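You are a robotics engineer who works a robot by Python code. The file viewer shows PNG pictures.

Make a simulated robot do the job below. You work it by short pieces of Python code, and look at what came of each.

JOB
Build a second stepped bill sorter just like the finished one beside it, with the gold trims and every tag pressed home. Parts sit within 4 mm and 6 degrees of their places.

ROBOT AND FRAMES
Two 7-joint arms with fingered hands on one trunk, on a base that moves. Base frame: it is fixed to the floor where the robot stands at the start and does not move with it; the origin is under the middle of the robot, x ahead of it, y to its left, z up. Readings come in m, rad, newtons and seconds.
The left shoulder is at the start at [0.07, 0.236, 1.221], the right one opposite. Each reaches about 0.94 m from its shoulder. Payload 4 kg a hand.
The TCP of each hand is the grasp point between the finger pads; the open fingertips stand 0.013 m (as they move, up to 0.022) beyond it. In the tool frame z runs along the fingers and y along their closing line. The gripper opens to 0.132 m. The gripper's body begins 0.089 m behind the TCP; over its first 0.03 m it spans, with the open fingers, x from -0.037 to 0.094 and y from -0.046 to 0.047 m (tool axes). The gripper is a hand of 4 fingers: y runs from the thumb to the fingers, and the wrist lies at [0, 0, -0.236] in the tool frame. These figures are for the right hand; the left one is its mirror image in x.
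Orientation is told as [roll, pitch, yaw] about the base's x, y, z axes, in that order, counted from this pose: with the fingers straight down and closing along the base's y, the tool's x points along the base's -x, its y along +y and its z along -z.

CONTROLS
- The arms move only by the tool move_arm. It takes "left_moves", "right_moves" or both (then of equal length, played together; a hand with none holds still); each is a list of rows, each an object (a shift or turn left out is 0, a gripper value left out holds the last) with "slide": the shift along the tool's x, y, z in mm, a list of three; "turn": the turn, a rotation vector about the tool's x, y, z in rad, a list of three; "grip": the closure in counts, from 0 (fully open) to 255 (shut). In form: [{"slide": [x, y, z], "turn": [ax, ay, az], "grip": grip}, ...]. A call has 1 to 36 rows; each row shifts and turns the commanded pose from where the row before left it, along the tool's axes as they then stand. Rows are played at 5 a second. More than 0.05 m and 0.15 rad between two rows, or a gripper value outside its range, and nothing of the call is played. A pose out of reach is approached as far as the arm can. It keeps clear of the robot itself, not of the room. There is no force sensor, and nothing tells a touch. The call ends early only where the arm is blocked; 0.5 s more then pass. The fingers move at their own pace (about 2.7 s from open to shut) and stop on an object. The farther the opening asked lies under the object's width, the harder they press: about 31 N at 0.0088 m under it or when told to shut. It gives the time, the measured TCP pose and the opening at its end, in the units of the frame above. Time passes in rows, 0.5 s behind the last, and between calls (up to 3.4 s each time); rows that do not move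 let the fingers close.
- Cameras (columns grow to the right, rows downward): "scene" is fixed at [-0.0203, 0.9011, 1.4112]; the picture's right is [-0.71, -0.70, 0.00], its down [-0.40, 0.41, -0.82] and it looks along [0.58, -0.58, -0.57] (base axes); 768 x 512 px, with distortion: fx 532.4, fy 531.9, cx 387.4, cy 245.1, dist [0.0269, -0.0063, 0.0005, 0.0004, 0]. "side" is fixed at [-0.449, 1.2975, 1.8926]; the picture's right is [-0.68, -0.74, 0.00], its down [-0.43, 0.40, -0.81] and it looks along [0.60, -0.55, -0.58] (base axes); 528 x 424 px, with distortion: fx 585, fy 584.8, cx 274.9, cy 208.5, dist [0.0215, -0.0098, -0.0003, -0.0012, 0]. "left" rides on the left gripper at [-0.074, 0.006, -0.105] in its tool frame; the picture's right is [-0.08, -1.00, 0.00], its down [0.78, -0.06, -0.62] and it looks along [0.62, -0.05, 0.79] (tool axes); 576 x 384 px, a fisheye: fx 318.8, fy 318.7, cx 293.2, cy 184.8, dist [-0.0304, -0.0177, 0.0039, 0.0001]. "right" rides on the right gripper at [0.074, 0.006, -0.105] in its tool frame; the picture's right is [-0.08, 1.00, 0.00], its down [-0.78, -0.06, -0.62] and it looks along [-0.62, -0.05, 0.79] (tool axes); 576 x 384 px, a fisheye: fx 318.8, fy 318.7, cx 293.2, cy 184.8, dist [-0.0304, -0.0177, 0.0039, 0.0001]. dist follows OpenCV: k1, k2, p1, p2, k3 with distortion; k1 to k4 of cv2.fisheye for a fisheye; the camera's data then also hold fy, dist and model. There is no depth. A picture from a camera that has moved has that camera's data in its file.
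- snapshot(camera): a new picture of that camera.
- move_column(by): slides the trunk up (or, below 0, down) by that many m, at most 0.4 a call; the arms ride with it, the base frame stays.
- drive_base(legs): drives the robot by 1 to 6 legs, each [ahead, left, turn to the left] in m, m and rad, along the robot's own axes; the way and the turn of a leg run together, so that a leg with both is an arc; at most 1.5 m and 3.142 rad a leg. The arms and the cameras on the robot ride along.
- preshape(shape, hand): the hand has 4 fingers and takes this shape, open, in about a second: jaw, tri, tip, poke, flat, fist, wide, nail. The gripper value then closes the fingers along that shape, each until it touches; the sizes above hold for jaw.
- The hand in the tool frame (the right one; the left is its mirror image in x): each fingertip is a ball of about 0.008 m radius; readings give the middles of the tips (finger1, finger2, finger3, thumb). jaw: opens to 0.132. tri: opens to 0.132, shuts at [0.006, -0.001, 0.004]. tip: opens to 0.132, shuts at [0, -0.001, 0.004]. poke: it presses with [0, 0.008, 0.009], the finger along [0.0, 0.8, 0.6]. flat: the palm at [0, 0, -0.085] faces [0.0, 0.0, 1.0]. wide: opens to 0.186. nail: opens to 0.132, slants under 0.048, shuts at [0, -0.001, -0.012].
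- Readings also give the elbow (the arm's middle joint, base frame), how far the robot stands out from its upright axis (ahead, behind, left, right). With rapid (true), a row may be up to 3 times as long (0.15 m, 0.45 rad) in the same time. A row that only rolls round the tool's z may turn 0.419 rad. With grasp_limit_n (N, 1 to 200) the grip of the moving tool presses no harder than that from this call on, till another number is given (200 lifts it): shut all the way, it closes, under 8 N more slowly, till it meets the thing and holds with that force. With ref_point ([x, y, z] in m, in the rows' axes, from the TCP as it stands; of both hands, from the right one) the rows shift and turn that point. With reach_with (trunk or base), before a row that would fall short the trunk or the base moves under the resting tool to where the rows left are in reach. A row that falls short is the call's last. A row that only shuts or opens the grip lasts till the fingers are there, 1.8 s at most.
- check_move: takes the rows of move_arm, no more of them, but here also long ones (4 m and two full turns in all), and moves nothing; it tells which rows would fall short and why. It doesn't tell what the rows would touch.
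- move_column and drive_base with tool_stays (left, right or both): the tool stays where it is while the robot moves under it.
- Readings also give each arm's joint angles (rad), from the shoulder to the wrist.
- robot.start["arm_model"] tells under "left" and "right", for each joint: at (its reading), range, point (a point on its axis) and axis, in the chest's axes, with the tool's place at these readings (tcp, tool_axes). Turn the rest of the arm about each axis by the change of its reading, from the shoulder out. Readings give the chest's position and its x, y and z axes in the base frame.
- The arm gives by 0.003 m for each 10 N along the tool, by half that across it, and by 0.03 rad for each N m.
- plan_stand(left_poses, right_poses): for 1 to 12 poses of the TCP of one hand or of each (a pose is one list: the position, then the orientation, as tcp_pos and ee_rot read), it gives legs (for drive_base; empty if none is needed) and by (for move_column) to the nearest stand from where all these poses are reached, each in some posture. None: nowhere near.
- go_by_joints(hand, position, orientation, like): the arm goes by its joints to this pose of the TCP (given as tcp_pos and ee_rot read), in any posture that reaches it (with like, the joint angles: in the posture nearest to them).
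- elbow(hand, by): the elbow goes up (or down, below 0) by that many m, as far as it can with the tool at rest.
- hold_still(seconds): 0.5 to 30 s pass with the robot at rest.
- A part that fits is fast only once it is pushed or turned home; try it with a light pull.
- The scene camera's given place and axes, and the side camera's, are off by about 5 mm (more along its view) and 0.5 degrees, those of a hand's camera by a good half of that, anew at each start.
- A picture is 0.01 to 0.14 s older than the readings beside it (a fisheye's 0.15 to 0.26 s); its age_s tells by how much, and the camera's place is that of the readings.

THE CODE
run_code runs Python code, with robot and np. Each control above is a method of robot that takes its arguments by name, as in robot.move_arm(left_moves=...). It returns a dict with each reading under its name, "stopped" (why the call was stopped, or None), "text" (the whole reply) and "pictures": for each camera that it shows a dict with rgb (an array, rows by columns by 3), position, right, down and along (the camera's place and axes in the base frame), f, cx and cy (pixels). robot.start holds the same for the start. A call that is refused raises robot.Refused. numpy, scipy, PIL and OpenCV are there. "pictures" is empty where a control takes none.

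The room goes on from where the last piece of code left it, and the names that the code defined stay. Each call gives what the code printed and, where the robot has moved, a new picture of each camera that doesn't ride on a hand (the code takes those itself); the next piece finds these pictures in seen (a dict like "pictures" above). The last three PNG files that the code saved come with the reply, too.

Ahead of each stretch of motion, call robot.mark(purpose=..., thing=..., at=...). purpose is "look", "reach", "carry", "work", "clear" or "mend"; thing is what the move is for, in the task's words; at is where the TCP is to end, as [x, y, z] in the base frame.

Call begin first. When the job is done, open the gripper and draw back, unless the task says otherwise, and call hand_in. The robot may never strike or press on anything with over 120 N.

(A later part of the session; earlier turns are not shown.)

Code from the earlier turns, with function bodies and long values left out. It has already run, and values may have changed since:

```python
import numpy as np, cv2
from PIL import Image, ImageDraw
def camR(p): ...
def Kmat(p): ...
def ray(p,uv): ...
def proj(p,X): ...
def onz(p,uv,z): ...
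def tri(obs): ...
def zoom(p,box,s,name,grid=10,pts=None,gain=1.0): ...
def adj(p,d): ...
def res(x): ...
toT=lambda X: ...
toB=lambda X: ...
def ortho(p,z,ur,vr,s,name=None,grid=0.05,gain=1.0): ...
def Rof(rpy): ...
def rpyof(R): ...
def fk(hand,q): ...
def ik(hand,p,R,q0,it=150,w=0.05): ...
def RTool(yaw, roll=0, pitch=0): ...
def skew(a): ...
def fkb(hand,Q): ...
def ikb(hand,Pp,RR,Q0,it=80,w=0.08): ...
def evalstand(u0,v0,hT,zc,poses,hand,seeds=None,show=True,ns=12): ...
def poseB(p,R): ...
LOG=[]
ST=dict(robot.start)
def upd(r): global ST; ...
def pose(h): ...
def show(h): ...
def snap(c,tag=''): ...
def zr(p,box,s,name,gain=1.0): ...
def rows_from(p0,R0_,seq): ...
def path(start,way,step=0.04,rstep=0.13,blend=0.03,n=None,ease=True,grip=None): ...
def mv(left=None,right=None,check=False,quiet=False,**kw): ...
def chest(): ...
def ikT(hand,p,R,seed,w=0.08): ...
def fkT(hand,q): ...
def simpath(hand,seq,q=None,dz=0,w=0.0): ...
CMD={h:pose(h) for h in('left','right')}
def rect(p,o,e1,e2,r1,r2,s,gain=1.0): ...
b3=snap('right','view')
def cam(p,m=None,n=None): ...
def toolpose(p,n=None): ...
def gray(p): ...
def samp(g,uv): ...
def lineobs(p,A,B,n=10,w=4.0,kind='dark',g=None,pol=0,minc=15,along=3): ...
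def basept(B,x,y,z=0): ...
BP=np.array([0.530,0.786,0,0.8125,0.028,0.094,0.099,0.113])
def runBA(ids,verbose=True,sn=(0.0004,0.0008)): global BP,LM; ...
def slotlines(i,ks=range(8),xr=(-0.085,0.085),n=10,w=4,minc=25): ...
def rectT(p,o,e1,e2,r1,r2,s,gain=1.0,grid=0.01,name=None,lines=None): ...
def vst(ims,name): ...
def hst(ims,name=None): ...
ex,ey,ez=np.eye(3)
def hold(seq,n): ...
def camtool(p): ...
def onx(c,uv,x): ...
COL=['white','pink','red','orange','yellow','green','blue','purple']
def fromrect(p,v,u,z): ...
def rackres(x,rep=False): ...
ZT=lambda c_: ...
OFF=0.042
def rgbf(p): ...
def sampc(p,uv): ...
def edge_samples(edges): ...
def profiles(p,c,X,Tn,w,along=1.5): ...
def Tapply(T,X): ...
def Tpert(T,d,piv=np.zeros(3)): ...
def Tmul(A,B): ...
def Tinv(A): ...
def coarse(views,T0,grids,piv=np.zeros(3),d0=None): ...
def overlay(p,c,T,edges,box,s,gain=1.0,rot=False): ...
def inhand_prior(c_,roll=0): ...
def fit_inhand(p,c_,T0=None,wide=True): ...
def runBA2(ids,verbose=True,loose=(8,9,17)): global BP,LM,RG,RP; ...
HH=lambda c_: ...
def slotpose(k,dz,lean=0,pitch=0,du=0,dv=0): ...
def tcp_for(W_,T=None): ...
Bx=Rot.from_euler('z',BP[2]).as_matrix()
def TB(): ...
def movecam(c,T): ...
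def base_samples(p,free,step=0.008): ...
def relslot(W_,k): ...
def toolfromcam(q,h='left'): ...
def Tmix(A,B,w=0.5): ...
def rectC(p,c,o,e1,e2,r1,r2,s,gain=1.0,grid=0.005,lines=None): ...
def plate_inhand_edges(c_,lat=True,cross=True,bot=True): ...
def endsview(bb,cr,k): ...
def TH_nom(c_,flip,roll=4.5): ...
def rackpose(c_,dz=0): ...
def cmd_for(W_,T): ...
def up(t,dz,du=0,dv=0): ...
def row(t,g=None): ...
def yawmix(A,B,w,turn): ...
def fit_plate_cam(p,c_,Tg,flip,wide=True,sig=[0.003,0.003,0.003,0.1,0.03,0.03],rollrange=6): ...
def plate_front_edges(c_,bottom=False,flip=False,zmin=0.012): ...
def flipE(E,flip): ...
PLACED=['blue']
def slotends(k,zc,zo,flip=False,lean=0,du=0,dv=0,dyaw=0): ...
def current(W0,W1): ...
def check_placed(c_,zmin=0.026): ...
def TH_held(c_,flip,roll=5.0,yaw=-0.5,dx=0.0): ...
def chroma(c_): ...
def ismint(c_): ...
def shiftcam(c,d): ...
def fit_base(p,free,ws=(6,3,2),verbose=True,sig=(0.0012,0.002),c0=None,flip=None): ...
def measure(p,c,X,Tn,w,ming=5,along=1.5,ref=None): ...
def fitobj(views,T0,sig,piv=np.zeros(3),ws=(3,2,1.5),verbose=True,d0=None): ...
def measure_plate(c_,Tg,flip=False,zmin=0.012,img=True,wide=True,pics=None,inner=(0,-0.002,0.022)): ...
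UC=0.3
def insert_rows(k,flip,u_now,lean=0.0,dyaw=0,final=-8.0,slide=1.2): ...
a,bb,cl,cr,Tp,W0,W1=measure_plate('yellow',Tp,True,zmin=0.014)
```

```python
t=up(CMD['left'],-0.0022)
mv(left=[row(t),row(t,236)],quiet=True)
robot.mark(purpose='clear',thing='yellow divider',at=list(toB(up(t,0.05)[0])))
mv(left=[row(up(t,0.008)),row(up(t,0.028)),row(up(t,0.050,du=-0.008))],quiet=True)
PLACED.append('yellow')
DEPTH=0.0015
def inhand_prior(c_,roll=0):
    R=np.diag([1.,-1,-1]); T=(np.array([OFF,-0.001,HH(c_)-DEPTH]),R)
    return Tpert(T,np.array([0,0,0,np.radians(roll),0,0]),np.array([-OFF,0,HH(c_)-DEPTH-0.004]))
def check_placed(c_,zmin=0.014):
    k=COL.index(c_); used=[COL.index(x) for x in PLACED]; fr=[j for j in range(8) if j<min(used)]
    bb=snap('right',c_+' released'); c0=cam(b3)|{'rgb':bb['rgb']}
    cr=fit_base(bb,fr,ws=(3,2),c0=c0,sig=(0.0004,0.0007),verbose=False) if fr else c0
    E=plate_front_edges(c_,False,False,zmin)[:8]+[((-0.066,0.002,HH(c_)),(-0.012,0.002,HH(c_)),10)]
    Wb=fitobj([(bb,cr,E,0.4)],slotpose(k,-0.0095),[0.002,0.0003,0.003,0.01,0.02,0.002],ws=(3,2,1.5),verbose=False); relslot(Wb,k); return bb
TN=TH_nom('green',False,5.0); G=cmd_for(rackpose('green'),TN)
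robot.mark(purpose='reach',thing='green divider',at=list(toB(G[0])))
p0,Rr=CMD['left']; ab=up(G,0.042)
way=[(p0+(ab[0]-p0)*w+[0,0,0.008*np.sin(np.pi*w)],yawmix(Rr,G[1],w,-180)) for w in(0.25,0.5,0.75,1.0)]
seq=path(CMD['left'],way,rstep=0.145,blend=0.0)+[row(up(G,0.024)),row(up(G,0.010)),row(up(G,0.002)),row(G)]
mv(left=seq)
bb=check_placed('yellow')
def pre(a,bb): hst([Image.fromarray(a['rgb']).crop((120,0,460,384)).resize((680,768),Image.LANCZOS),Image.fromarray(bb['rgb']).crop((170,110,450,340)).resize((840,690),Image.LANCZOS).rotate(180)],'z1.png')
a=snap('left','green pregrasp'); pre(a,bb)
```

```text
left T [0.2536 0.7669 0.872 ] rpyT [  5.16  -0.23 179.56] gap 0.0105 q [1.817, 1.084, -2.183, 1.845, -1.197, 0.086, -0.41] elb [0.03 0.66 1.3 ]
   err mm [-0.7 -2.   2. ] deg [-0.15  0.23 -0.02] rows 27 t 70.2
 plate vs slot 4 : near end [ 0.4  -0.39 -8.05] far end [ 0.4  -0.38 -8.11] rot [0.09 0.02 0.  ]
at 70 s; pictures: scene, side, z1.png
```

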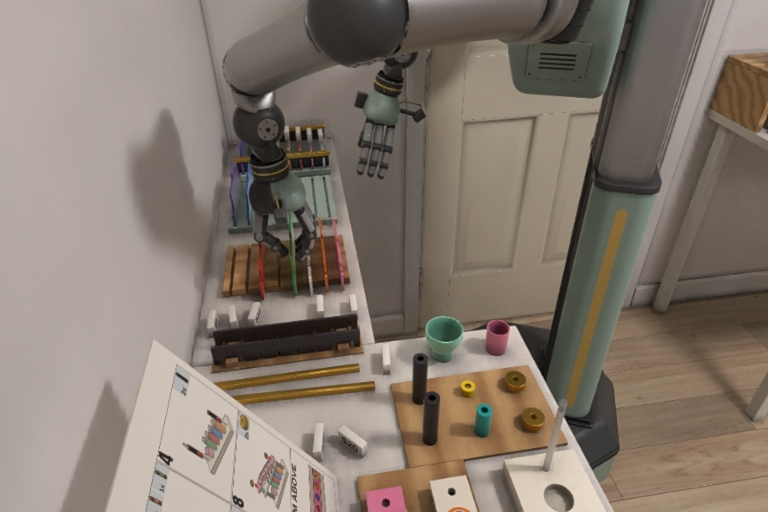

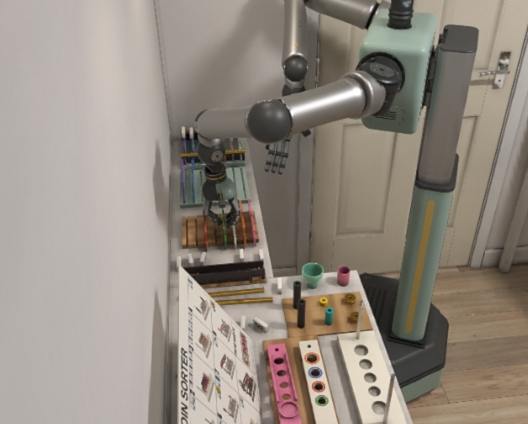

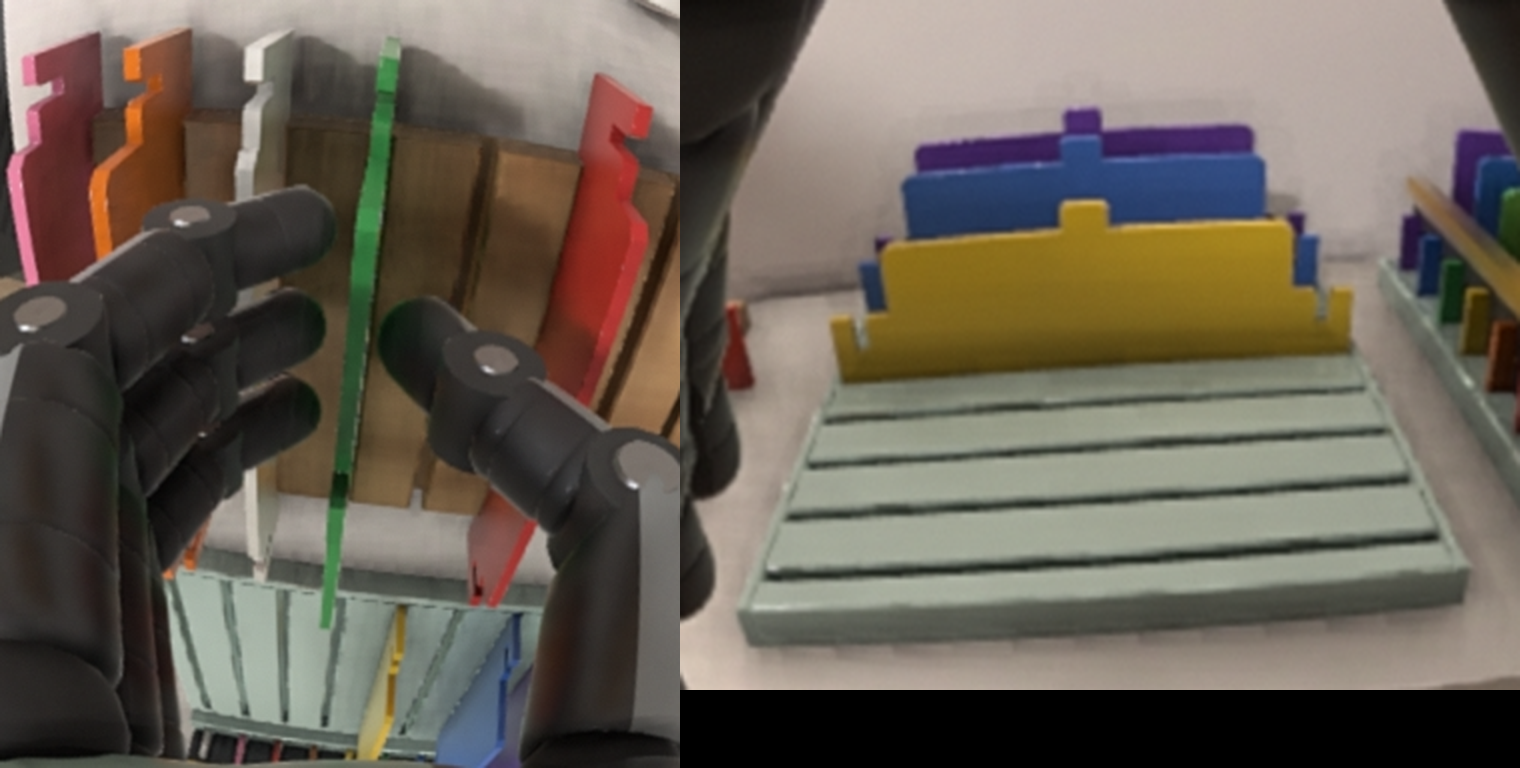

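```python
USEBOT=True
a=snap('left','green pregrasp')
Tp=fit_plate_cam(a,'green',TN,False,sig=[0.003,0.003,0.003,0.02,0.005,0.01],rollrange=1.2)
print('nominal',np.round(TN[0]*1000,1),'pinch',np.round(Tapply(Tp,np.array([-OFF,0,HH('green')-0.006]))*1000,1))
print(np.round((toolpose(a)[0]-CMD['left'][0])*1000,1))
```

```text
pic 54 res [0.9, -0.3, -0.3, -0.3, 0.1, -0.1, 0.5, -0.4, -0.5, 0.1, 0.4, 0.6, -0.3, 0.0] rms 0.53
 in hand: origin [42.7 -7.1 64.2] rot [5.18 0.23 0.03]
nominal [42.  -6.1 64.5] pinch [ 0.9 -1.6  4.1]
[-1.2 -0.7  2.1]
at 70 s; pictures: none, as the robot has not moved
```

```python
G=up(G,-0.0008,dv=0.0007)
mv(left=[row(G),row(G,255)],grasp_limit_n=20,quiet=True); print(ST['left_finger_gap'])
TN=TH_held('green',False,5.2,-0.5)
BIASB=np.array([0.0016,-0.0011,0.0003])
def cmdB(W_,T):
    t=Tmul(W_,Tinv(T)); return (t[0]-BIASB,t[1])
robot.mark(purpose='carry',thing='green divider',at=list(toB(cmdB(slotpose(5,-0.009),TN)[0])))
hov=cmdB(slotends(5,6,8.5,False,lean=1.5,du=UC+1),TN)
seq=[row(up(G,0.005)),row(up(G,0.018))]+path(up(G,0.018),[up(G,0.084,du=0.02),up(hov,0.070,du=-0.04),up(hov,0.016)],step=0.035,blend=0.015,ease=False)+[row(up(hov,0.004)),row(hov),row(hov)]
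mv(left=seq)
```

```text
0.0001
left T [0.4907 0.8263 0.8864] rpyT [   3.78    0.4  -179.87] gap 0.0001 q [1.71, 0.431, -2.063, 1.323, -1.183, 0.29, -0.222] elb [0.25 0.71 1.3 ]
   err mm [-0.1 -0.4  1. ] deg [-0.07  0.37  0.24] rows 15 t 75.1
at 75 s; pictures: scene, side
```

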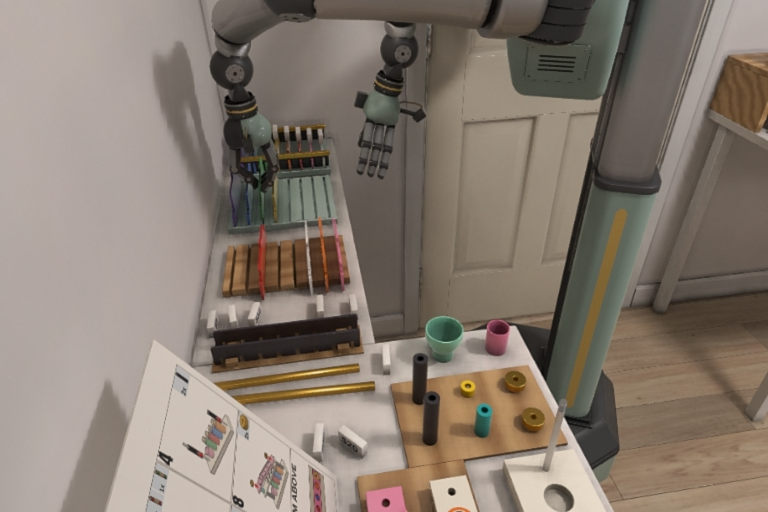

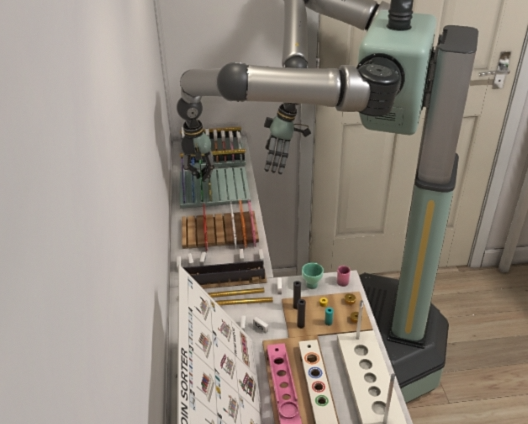

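```python
a,bb,cl,cr,Tp,W0,W1=measure_plate('green',TN,False,zmin=0.018,inner=(0.02,-0.002,0.055))
```

```text
base in pic 55 d [ 1.01  0.8  -0.51  5.92 -1.74 -0.46] {0: (90, 0.16, 0.43), 1: (20, 0.05, 0.17), 3: (19, -0.04, 0.28)}
 base in pic 56 d [ 0.07  0.38  0.51 -0.25  0.    0.28] {2: (48, 0.04, 0.17), 3: (17, 0.03, 0.15)}
 pic 55 res [-0.3, 0.3, -0.0, -0.3, 0.5, -0.8, 0.1, 1.2, -0.1, -0.0, 0.1, 0.1, -0.2, 0.1] rms 0.58
 in hand: origin [42.4 -7.6 63. ] rot [ 6.28  0.97 -0.25]
 plate vs slot 5 : near end [ 0.45 -0.34 10.1 ] far end [0.42 0.33 7.21] rot [2.18 0.88 0.19]
 tool seen - cmd [ 1.11 -2.36  0.77]
 pic 55 res [-0.2, 0.6, 0.0, -0.3, 0.4, -0.4, 0.1, 1.1] rms 0.6
 pic 56 res [0.3, None, None, -0.0, None, None, 0.0, -0.7, -0.4] rms 0.39
 plate vs slot 5 : near end [ 1.61 -0.67  9.49] far end [1.6  0.08 7.62] rot [1.91 0.57 0.22]
at 75 s; pictures: z1.png
```

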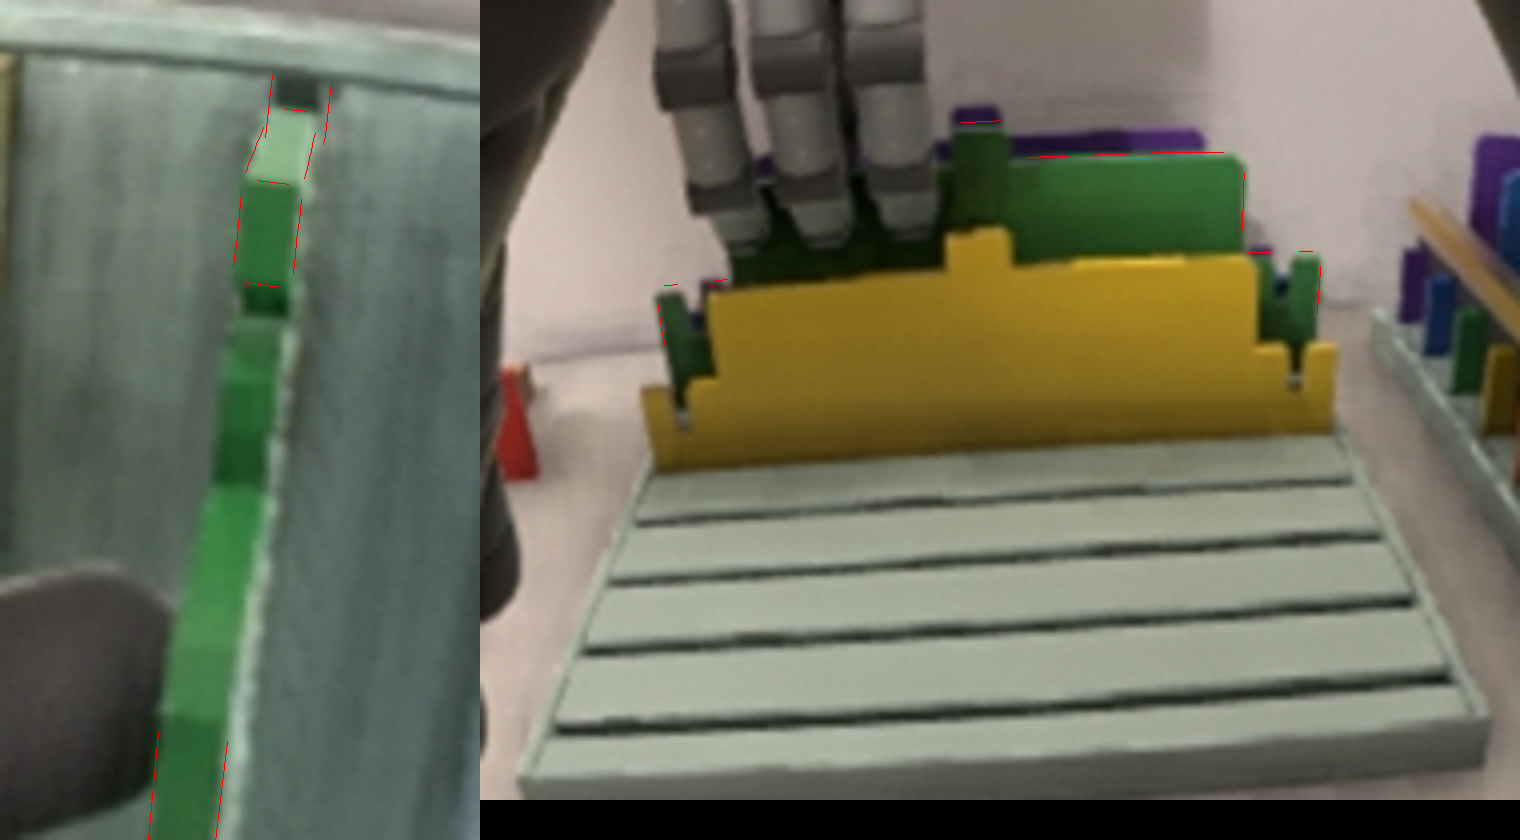

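```python
TH_=Tmul(Tinv(CMD['left']),current(W0,W1))
t1=tcp_for(slotends(5,4.5,7,False,lean=1.5,du=UC+1.2)); t2=tcp_for(slotends(5,1.6,5.8,False,lean=1.5,du=UC+1.2))
mv(left=[row(t1),row(t2),row(t2)])
```

```text
left T [0.4886 0.8264 0.8803] rpyT [  4.3    2.52 179.5 ] gap 0.0001 q [1.696, 0.464, -2.058, 1.335, -1.148, 0.286, -0.246] elb [0.24 0.71 1.29]
   err mm [-0.  -1.1  1.3] deg [-0.06  0.13 -0.19] rows 3 t 75.9
at 76 s; pictures: scene, side
```

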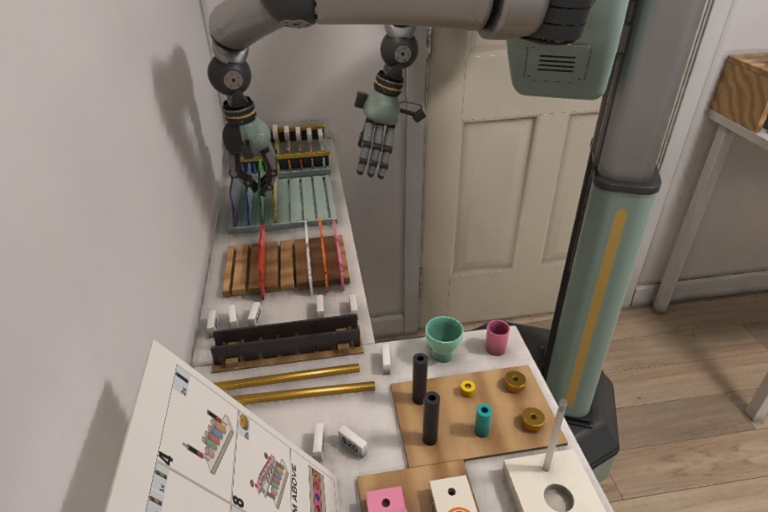

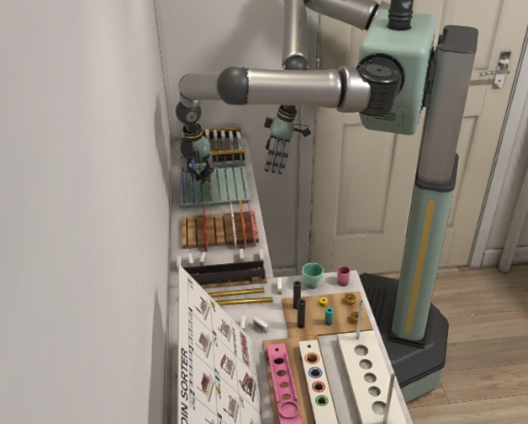

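```python
a,bb,cl,cr,Tp,W0,W1=measure_plate('green',Tp,False,zmin=0.02,inner=(0.02,-0.002,0.055))
```

```text
base in pic 57 d [ 0.49 -0.02 -0.34  3.62  0.74 -0.29] {0: (91, 0.16, 0.38), 1: (20, 0.11, 0.24), 3: (17, -0.01, 0.1)}
 base in pic 58 d [ 0.14  0.19  0.85 -0.11  0.08  0.24] {2: (48, 0.05, 0.18), 3: (16, 0.01, 0.17)}
 pic 57 res [-0.1, 0.1, 0.1, -0.3, 0.3, -0.4, -0.0, 0.6, -0.0, 0.3, -1.2, 0.0, 0.2, -0.1] rms 0.53
 in hand: origin [42.3 -7.  63.3] rot [5.59 1.14 0.07]
 plate vs slot 5 : near end [-0.12  1.29  1.82] far end [-0.16  1.45  5.78] rot [ 1.1  -1.2   0.06]
 tool seen - cmd [ 0.32 -0.55  0.88]
 pic 57 res [-0.4, 0.4, 0.2, -0.3, 0.7, -0.4, -0.1, 0.6] rms 0.52
 pic 58 res [0.4, None, None, -0.1, None, None, 0.1, -0.4, -0.4] rms 0.32
 plate vs slot 5 : near end [1.18 1.04 1.39] far end [1.1  1.15 6.93] rot [ 0.84 -1.68  0.05]
at 76 s; pictures: z1.png
```

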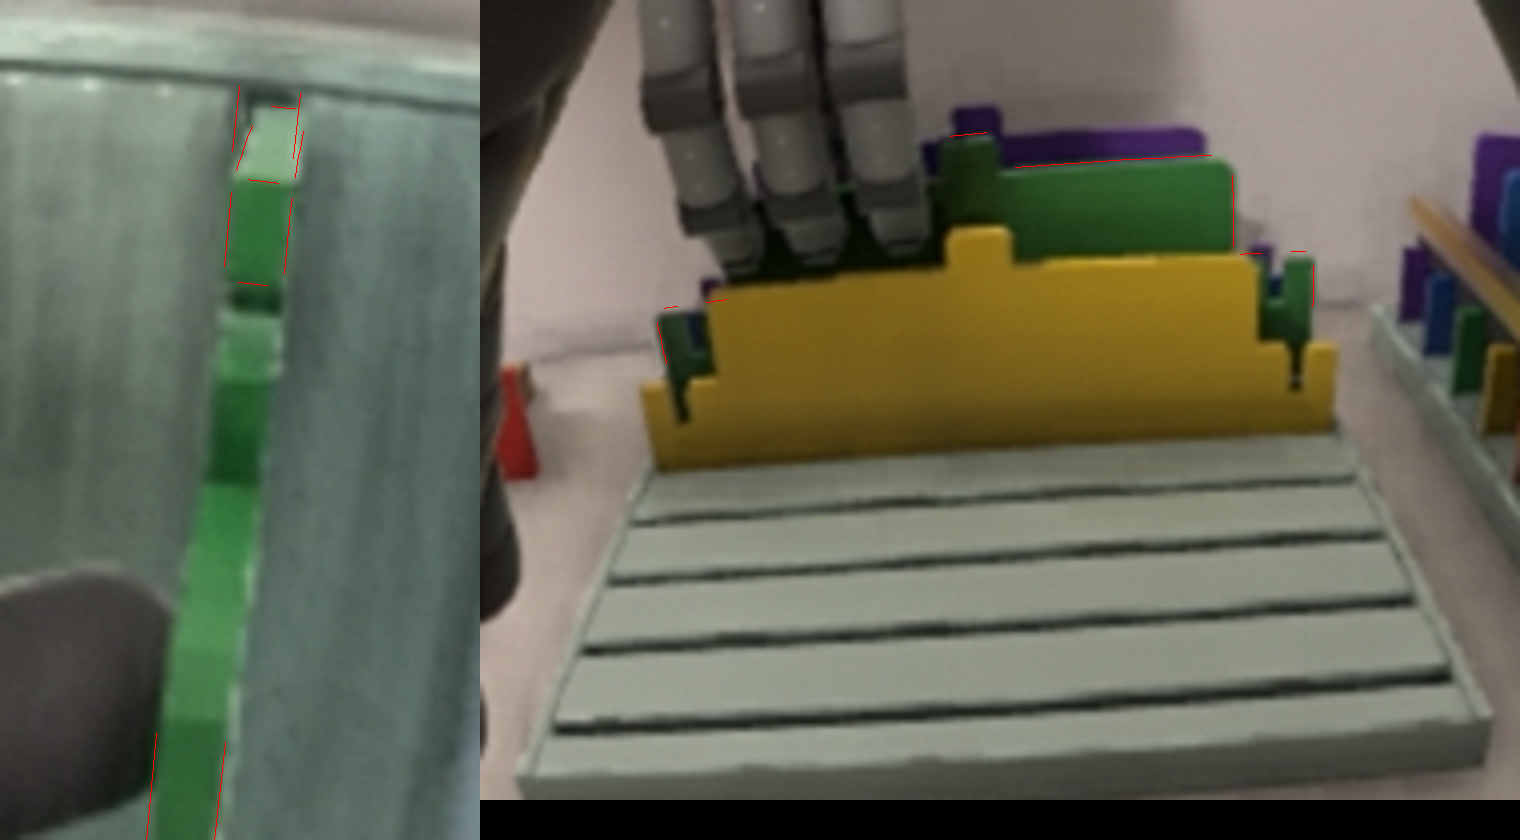

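```python
t=up(CMD['left'],0.0,dv=-0.0012)
mv(left=[row(t),row(t)])
```

```text
left T [0.488  0.8279 0.88  ] rpyT [  4.3    2.52 179.5 ] gap 0.0001 q [1.695, 0.464, -2.056, 1.337, -1.148, 0.284, -0.243] elb [0.24 0.71 1.29]
   err mm [-0.7  1.5  1. ] deg [-0.06  0.13 -0.19] rows 2 t 76.4
at 76 s; pictures: scene, side
```

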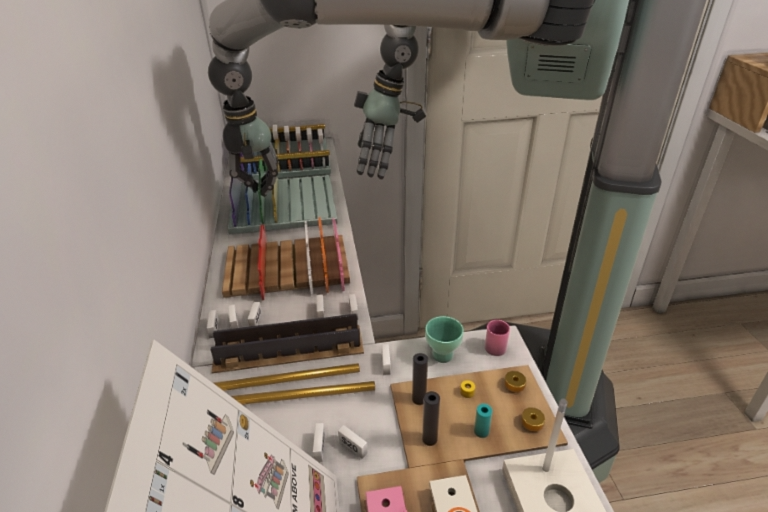

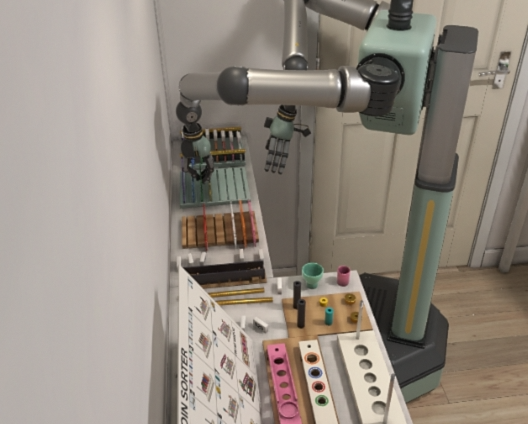

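```python
a,bb,cl,cr,Tp,W0,W1=measure_plate('green',Tp,False,zmin=0.02,inner=(0.02,-0.002,0.055))
```

```text
base in pic 59 d [ 0.39  0.5  -0.29  2.21  0.4   1.21] {0: (91, 0.16, 0.42), 1: (19, 0.08, 0.12), 3: (17, -0.06, 0.16)}
 base in pic 60 d [-0.08  0.18  0.78 -0.15 -0.14  0.26] {2: (48, 0.05, 0.18), 3: (17, 0.04, 0.14)}
 pic 59 res [-0.2, 0.4, 0.1, -0.2, 0.4, -0.5, 0.0, 0.7, 0.1, 0.2, -1.0, -0.0, 0.3, -0.2] rms 0.56
 in hand: origin [42.4 -7.  63.2] rot [ 5.63  1.06 -0.01]
 plate vs slot 5 : near end [-0.05  1.03  1.57] far end [-0.09  1.02  5.75] rot [ 1.2  -1.26  0.01]
 tool seen - cmd [0.34 0.24 0.66]
 pic 59 res [-0.4, 0.5, 0.2, -0.3, 0.7, -0.3, -0.1, 0.8] rms 0.58
 pic 60 res [0.4, None, None, -0.1, None, None, 0.1, -0.4, -0.5] rms 0.34
 plate vs slot 5 : near end [1.46 0.84 0.43] far end [1.37 0.86 6.42] rot [ 1.   -1.81  0.02]
at 76 s; pictures: z1.png
```

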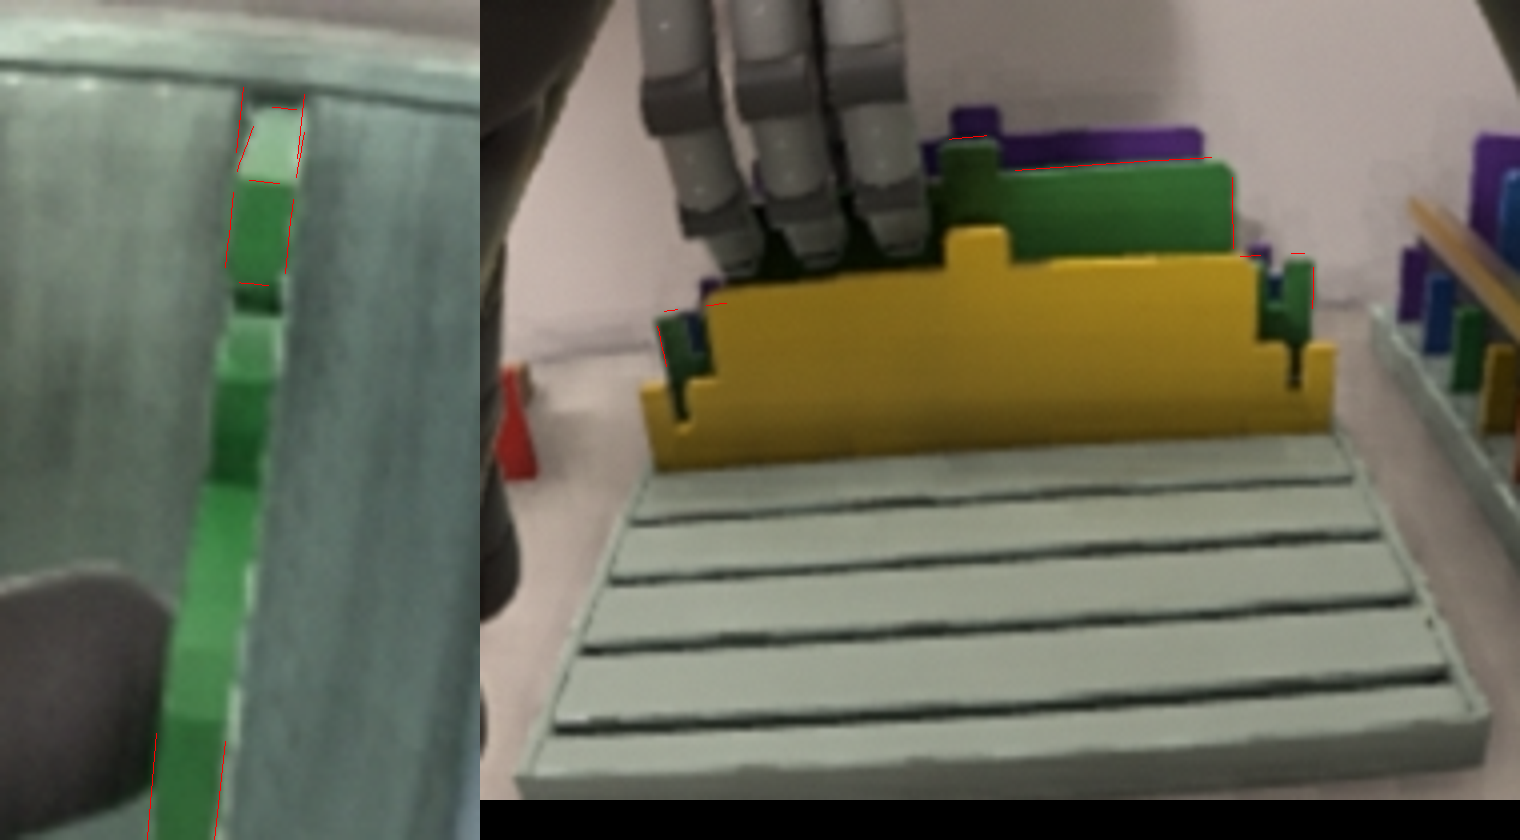

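```python
def jac(q):
    c,Rc_=chest(); t,Rr_,pts,axs=fk('left',q)
    return np.vstack([Rc_@np.cross(axs,t-pts).T,Rc_@axs.T])
q=np.array(ST['left_joint angles']); J=jac(q); print(np.round(J,3))
Jp=np.linalg.pinv(J)
for nm,d in(('u',[1,0,0,0,0,0]),('v',[0,1,0,0,0,0]),('z',[0,0,1,0,0,0])): print(nm,np.round(Jp@np.array(d),2))
print(np.round(np.linalg.svd(J)[2][-1],2))
```

```text
[[ 0.166 -0.413  0.435  0.064  0.297  0.054 -0.   ]
 [ 0.349  0.245 -0.02  -0.396  0.071 -0.229 -0.   ]
 [ 0.529  0.006  0.276 -0.069  0.008  0.019  0.   ]
 [ 0.903 -0.052  0.024 -0.42   0.233 -0.972 -0.043]
 [-0.429 -0.111 -0.994  0.09  -0.951 -0.233  0.071]
 [-0.001  0.992 -0.11  -0.903 -0.203 -0.025  0.997]]
u [-0.47 -2.75  0.25 -2.61 -0.14  0.8   0.39]
v [-0.19 -1.48 -0.93 -4.75  0.06  2.07 -2.87]
z [ 1.75  0.48  0.52  1.11 -1.45  0.78  0.31]
[ 0.34 -0.13 -0.64  0.14  0.49  0.35  0.29]
at 76 s; pictures: none, as the robot has not moved
```

```python
def insert_rows(k,flip,u_now,lean=0.0,dyaw=0,final=-8.0,slide=1.2,dv0=0,dv1=0):
    s=1 if flip else -1
    st=[(-1.8,4.5,u_now,dv0),(-4.0,3.0,u_now*0.6+0.4*UC,(dv0+dv1)/2),(-4.2,2.4,UC+s*slide,dv1),(-4.6,-0.5,UC+s*slide,dv1),(-5.5,-4.0,UC+s*slide*0.8,dv1),(final,final,UC+s*0.4,dv1)]
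    return [row(tcp_for(slotends(k,zc,zo,flip,lean=lean,du=du,dyaw=dyaw,dv=dv))) for zc,zo,du,dv in st]
TH_=Tmul(Tinv(CMD['left']),current(W0,W1))
t=up(CMD['left'],0.0,dv=-0.0007)
mv(left=[row(t),row(t)]+insert_rows(5,False,1.4,lean=1.3,final=-7.2,slide=1.3,dv0=0.2,dv1=0.7))
```

```text
left T [0.4888 0.8254 0.8707] rpyT [  3.9    1.03 179.67] gap 0.0001 q [1.681, 0.44, -2.065, 1.321, -1.155, 0.271, -0.236] elb [0.25 0.71 1.29]
   err mm [-0.3 -0.5  0.9] deg [ 0.11 -0.1  -0.01] rows 8 t 78.3
at 78 s; pictures: scene, side
```

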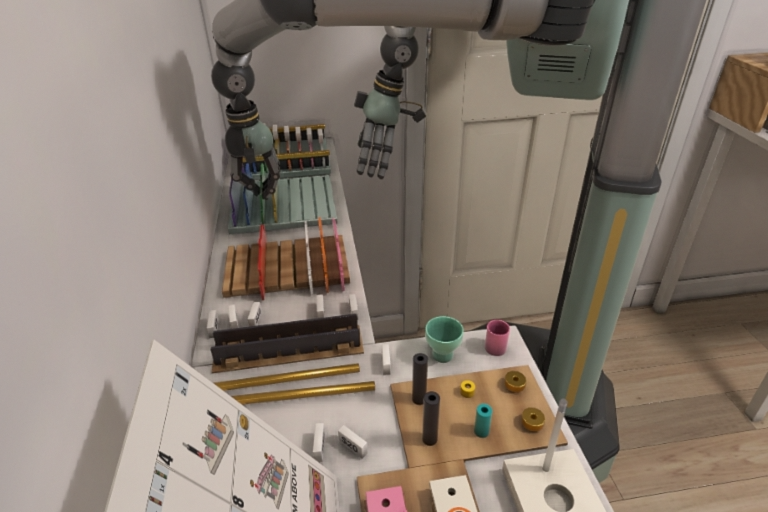

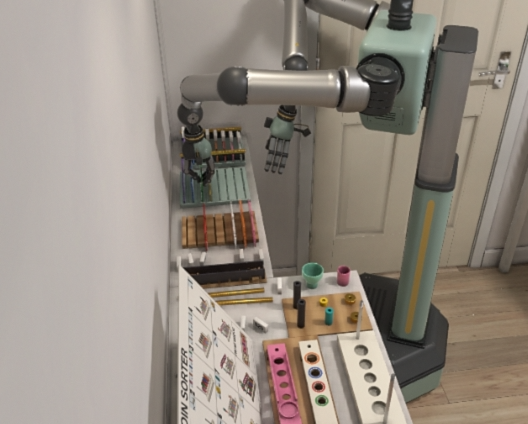

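```python
USEBOT=False
a,bb,cl,cr,Tp,W0,W1=measure_plate('green',Tp,False,zmin=0.026,inner=(0.02,-0.002,0.06))
```

```text
base in pic 61 d [ 0.76 -0.04 -1.67 -0.21 -0.23  2.52] {0: (86, 0.19, 0.44), 1: (19, -0.07, 0.22), 3: (18, -0.01, 0.13)}
 base in pic 62 d [-0.27  0.19  0.71 -0.14 -0.3   0.26] {2: (48, 0.05, 0.18), 3: (17, 0.01, 0.17)}
 pic 61 res [-0.0, 0.2, -0.0, -0.0, 1.1, -0.6, 0.2, 0.6, 0.3, -1.4, 0.0, -0.0, 0.0] rms 0.63
 in hand: origin [43.  -7.6 62.8] rot [ 6.43  0.58 -0.26]
 plate vs slot 5 : near end [-1.22  0.59 -5.65] far end [-1.22 -0.38 -4.5 ] rot [ 2.4  -0.35 -0.29]
 tool seen - cmd [-0.28 -1.28  1.88]
 pic 61 res [-0.1, 0.6, -0.1, -0.1, 0.7, -0.2, 0.2, 0.6] rms 0.63
 pic 62 res [0.2, None, None, -0.1, None, None, 0.1, -0.5, -0.6] rms 0.28
 plate vs slot 5 : near end [ 0.15  0.31 -7.58] far end [ 0.12 -0.68 -3.94] rot [ 2.15 -1.11 -0.28]
at 78 s; pictures: z1.png
```

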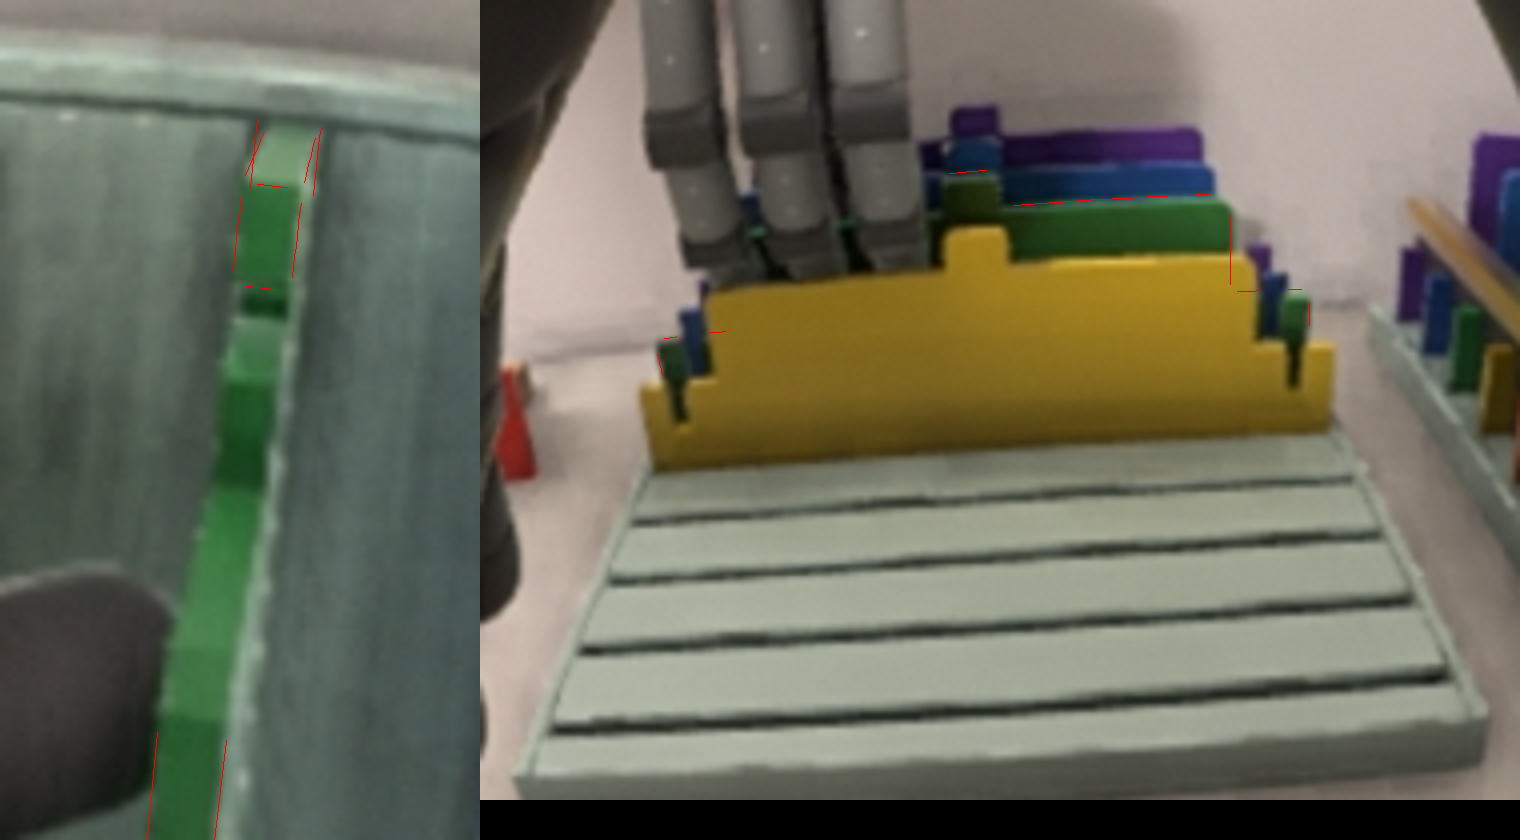

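```python
def release_and_next(c_old,c_new,down=-0.001,zmin=0.014):
    global TN,G
    t=up(CMD['left'],down)
    mv(left=[row(t),row(t,237)],quiet=True)
    robot.mark(purpose='clear',thing=c_old+' divider',at=list(toB(up(t,0.045)[0])))
    mv(left=[row(up(t,0.008)),row(up(t,0.028)),row(up(t,0.043,du=-0.015,dv=-0.004))],quiet=True)
    PLACED.append(c_old)
    if c_new is None: return
    TN=TH_nom(c_new,False,5.3); G=up(cmd_for(rackpose(c_new),TN),-0.0008,dv=0.0004)
    robot.mark(purpose='reach',thing=c_new+' divider',at=list(toB(G[0])))
    zt=max(ZT(x) for x in COL if x not in PLACED)+0.0108+0.013+0.012
    w1=(np.array([G[0][0]+0.02,G[0][1],max(zt,G[0][2]+0.035)]),G[1])
    seq=path(CMD['left'],[w1,up(G,0.02)],step=0.04,blend=0.015)+[row(up(G,0.009)),row(up(G,0.002)),row(G)]
    mv(left=seq)
release_and_next('green','orange')
```

```text
left T [0.2557 0.7121 0.8586] rpyT [  5.27  -0.11 179.5 ] gap 0.0105 q [1.77, 1.152, -2.164, 2.032, -1.194, -0.021, -0.3] elb [0.01 0.64 1.29]
   err mm [ 1.4 -1.1 -0.5] deg [ 0.03  0.11 -0.08] rows 11 t 83.6
at 84 s; pictures: scene, side
```

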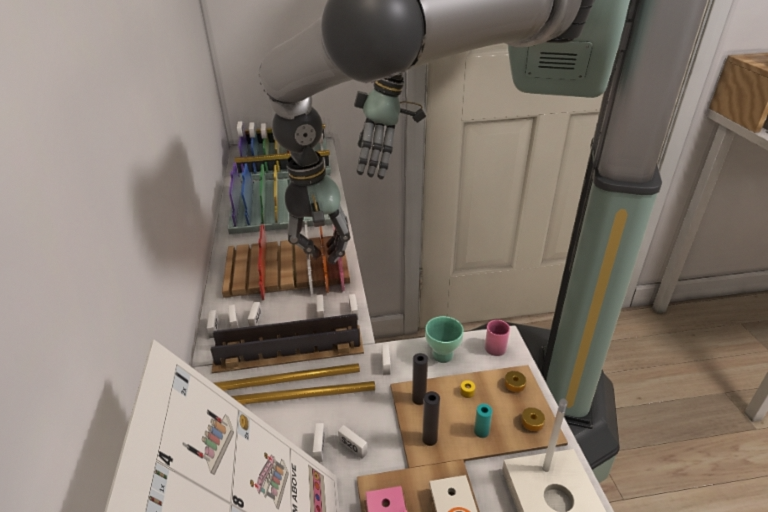

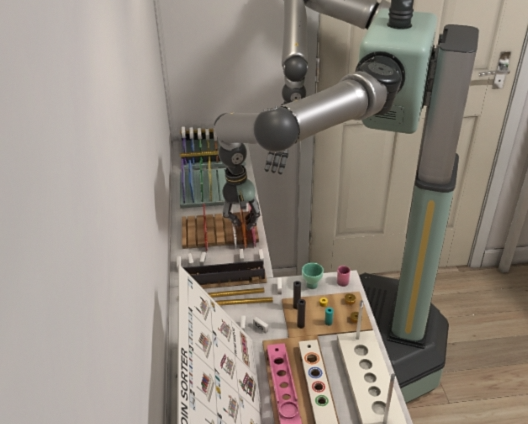

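```python
def pregrasp(c_,old,zmin=0.014):
    global USEBOT
    bb=check_placed(old,zmin); USEBOT=True
    a=snap('left',c_+' pregrasp'); pre(a,bb)
    Tp=fit_plate_cam(a,c_,TN,False,sig=[0.003,0.003,0.003,0.02,0.005,0.01],rollrange=1.2)
    pin=Tapply(Tp,np.array([-OFF,0,HH(c_)-0.006])); print('nominal',np.round(TN[0]*1000,1),'pinch',np.round(pin*1000,1)); return pin
pin=pregrasp('orange','green',0.028)
```

```text
plate vs slot 5 : near end [-0.2  -1.37 -8.71] far end [-0.2  -1.36 -8.66] rot [ 0.13 -0.01  0.  ]
 pic 64 res [-0.2, -0.2, -0.4, -0.2, 0.5, 0.1, 0.7, -0.1, -0.6, -0.2, 0.4, 0.3, 0.1, -0.2] rms 0.52
 in hand: origin [41.5 -5.3 52.5] rot [ 5.03  0.29 -0.08]
nominal [42.  -5.5 54.4] pinch [-0.3 -1.   2.4]
at 84 s; pictures: z1.png
```

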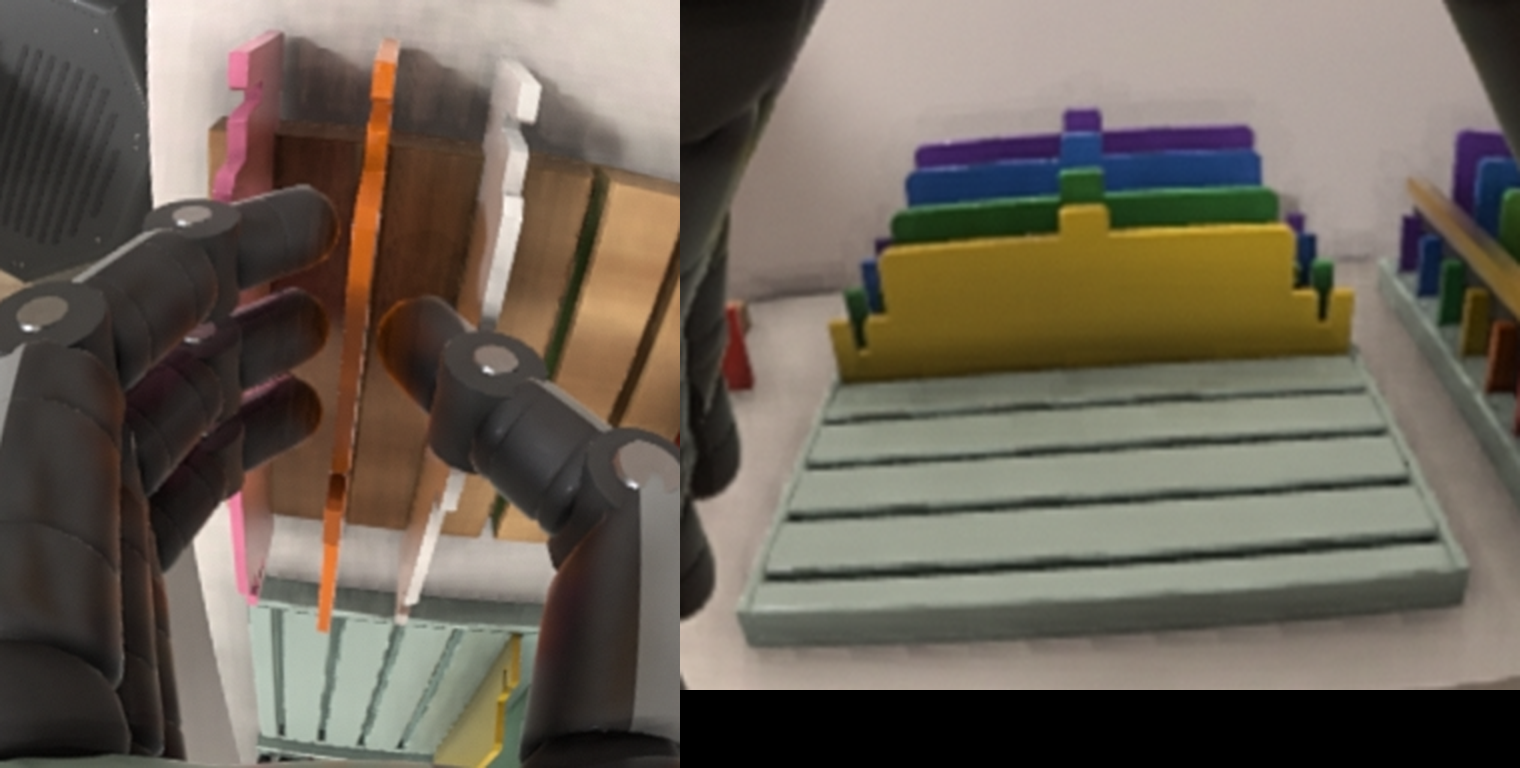

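```python
s=snap('scene')
def leans(p,c,cols,side=-1,verbose=True):
    out={}
    for c_ in cols:
        k=COL.index(c_); H=HH(c_); h=0.002; E=[]
        for y in(-h,h): E+=[((-0.066,y,H),(-0.012,y,H),8),((0.015,y,H),(0.066,y,H),8)]
        best=coarse([(p,c,E,1)],slotpose(k,-0.009),{3:np.radians(np.arange(-8,8.1,0.25))})
        out[c_]=round(float(np.degrees(best[3])),1)
    return out
print(leans(s,cam(s),PLACED)); print(leans(LOG[24],cam(LOG[24]),[]))
hst([rectC(s,cam(s),basept(BP,0,0),-Bx[:,1],ez,(-0.13,0.05),(-0.09,0.15),4500,1.3,grid=0.028),zoom(a,(290,290,420,384),6,'t.png',gain=1.2)],'z1.png')
for p in (LOG[35],LOG[52],bb):
    print(p['id'],p['tag'])
```

```text
{'blue': -7.8, 'purple': 0.2, 'yellow': 0.8, 'green': 3.7}
{}
35 blue released
52 yellow released
62 green hover
at 84 s; pictures: t.png, z1.png
```

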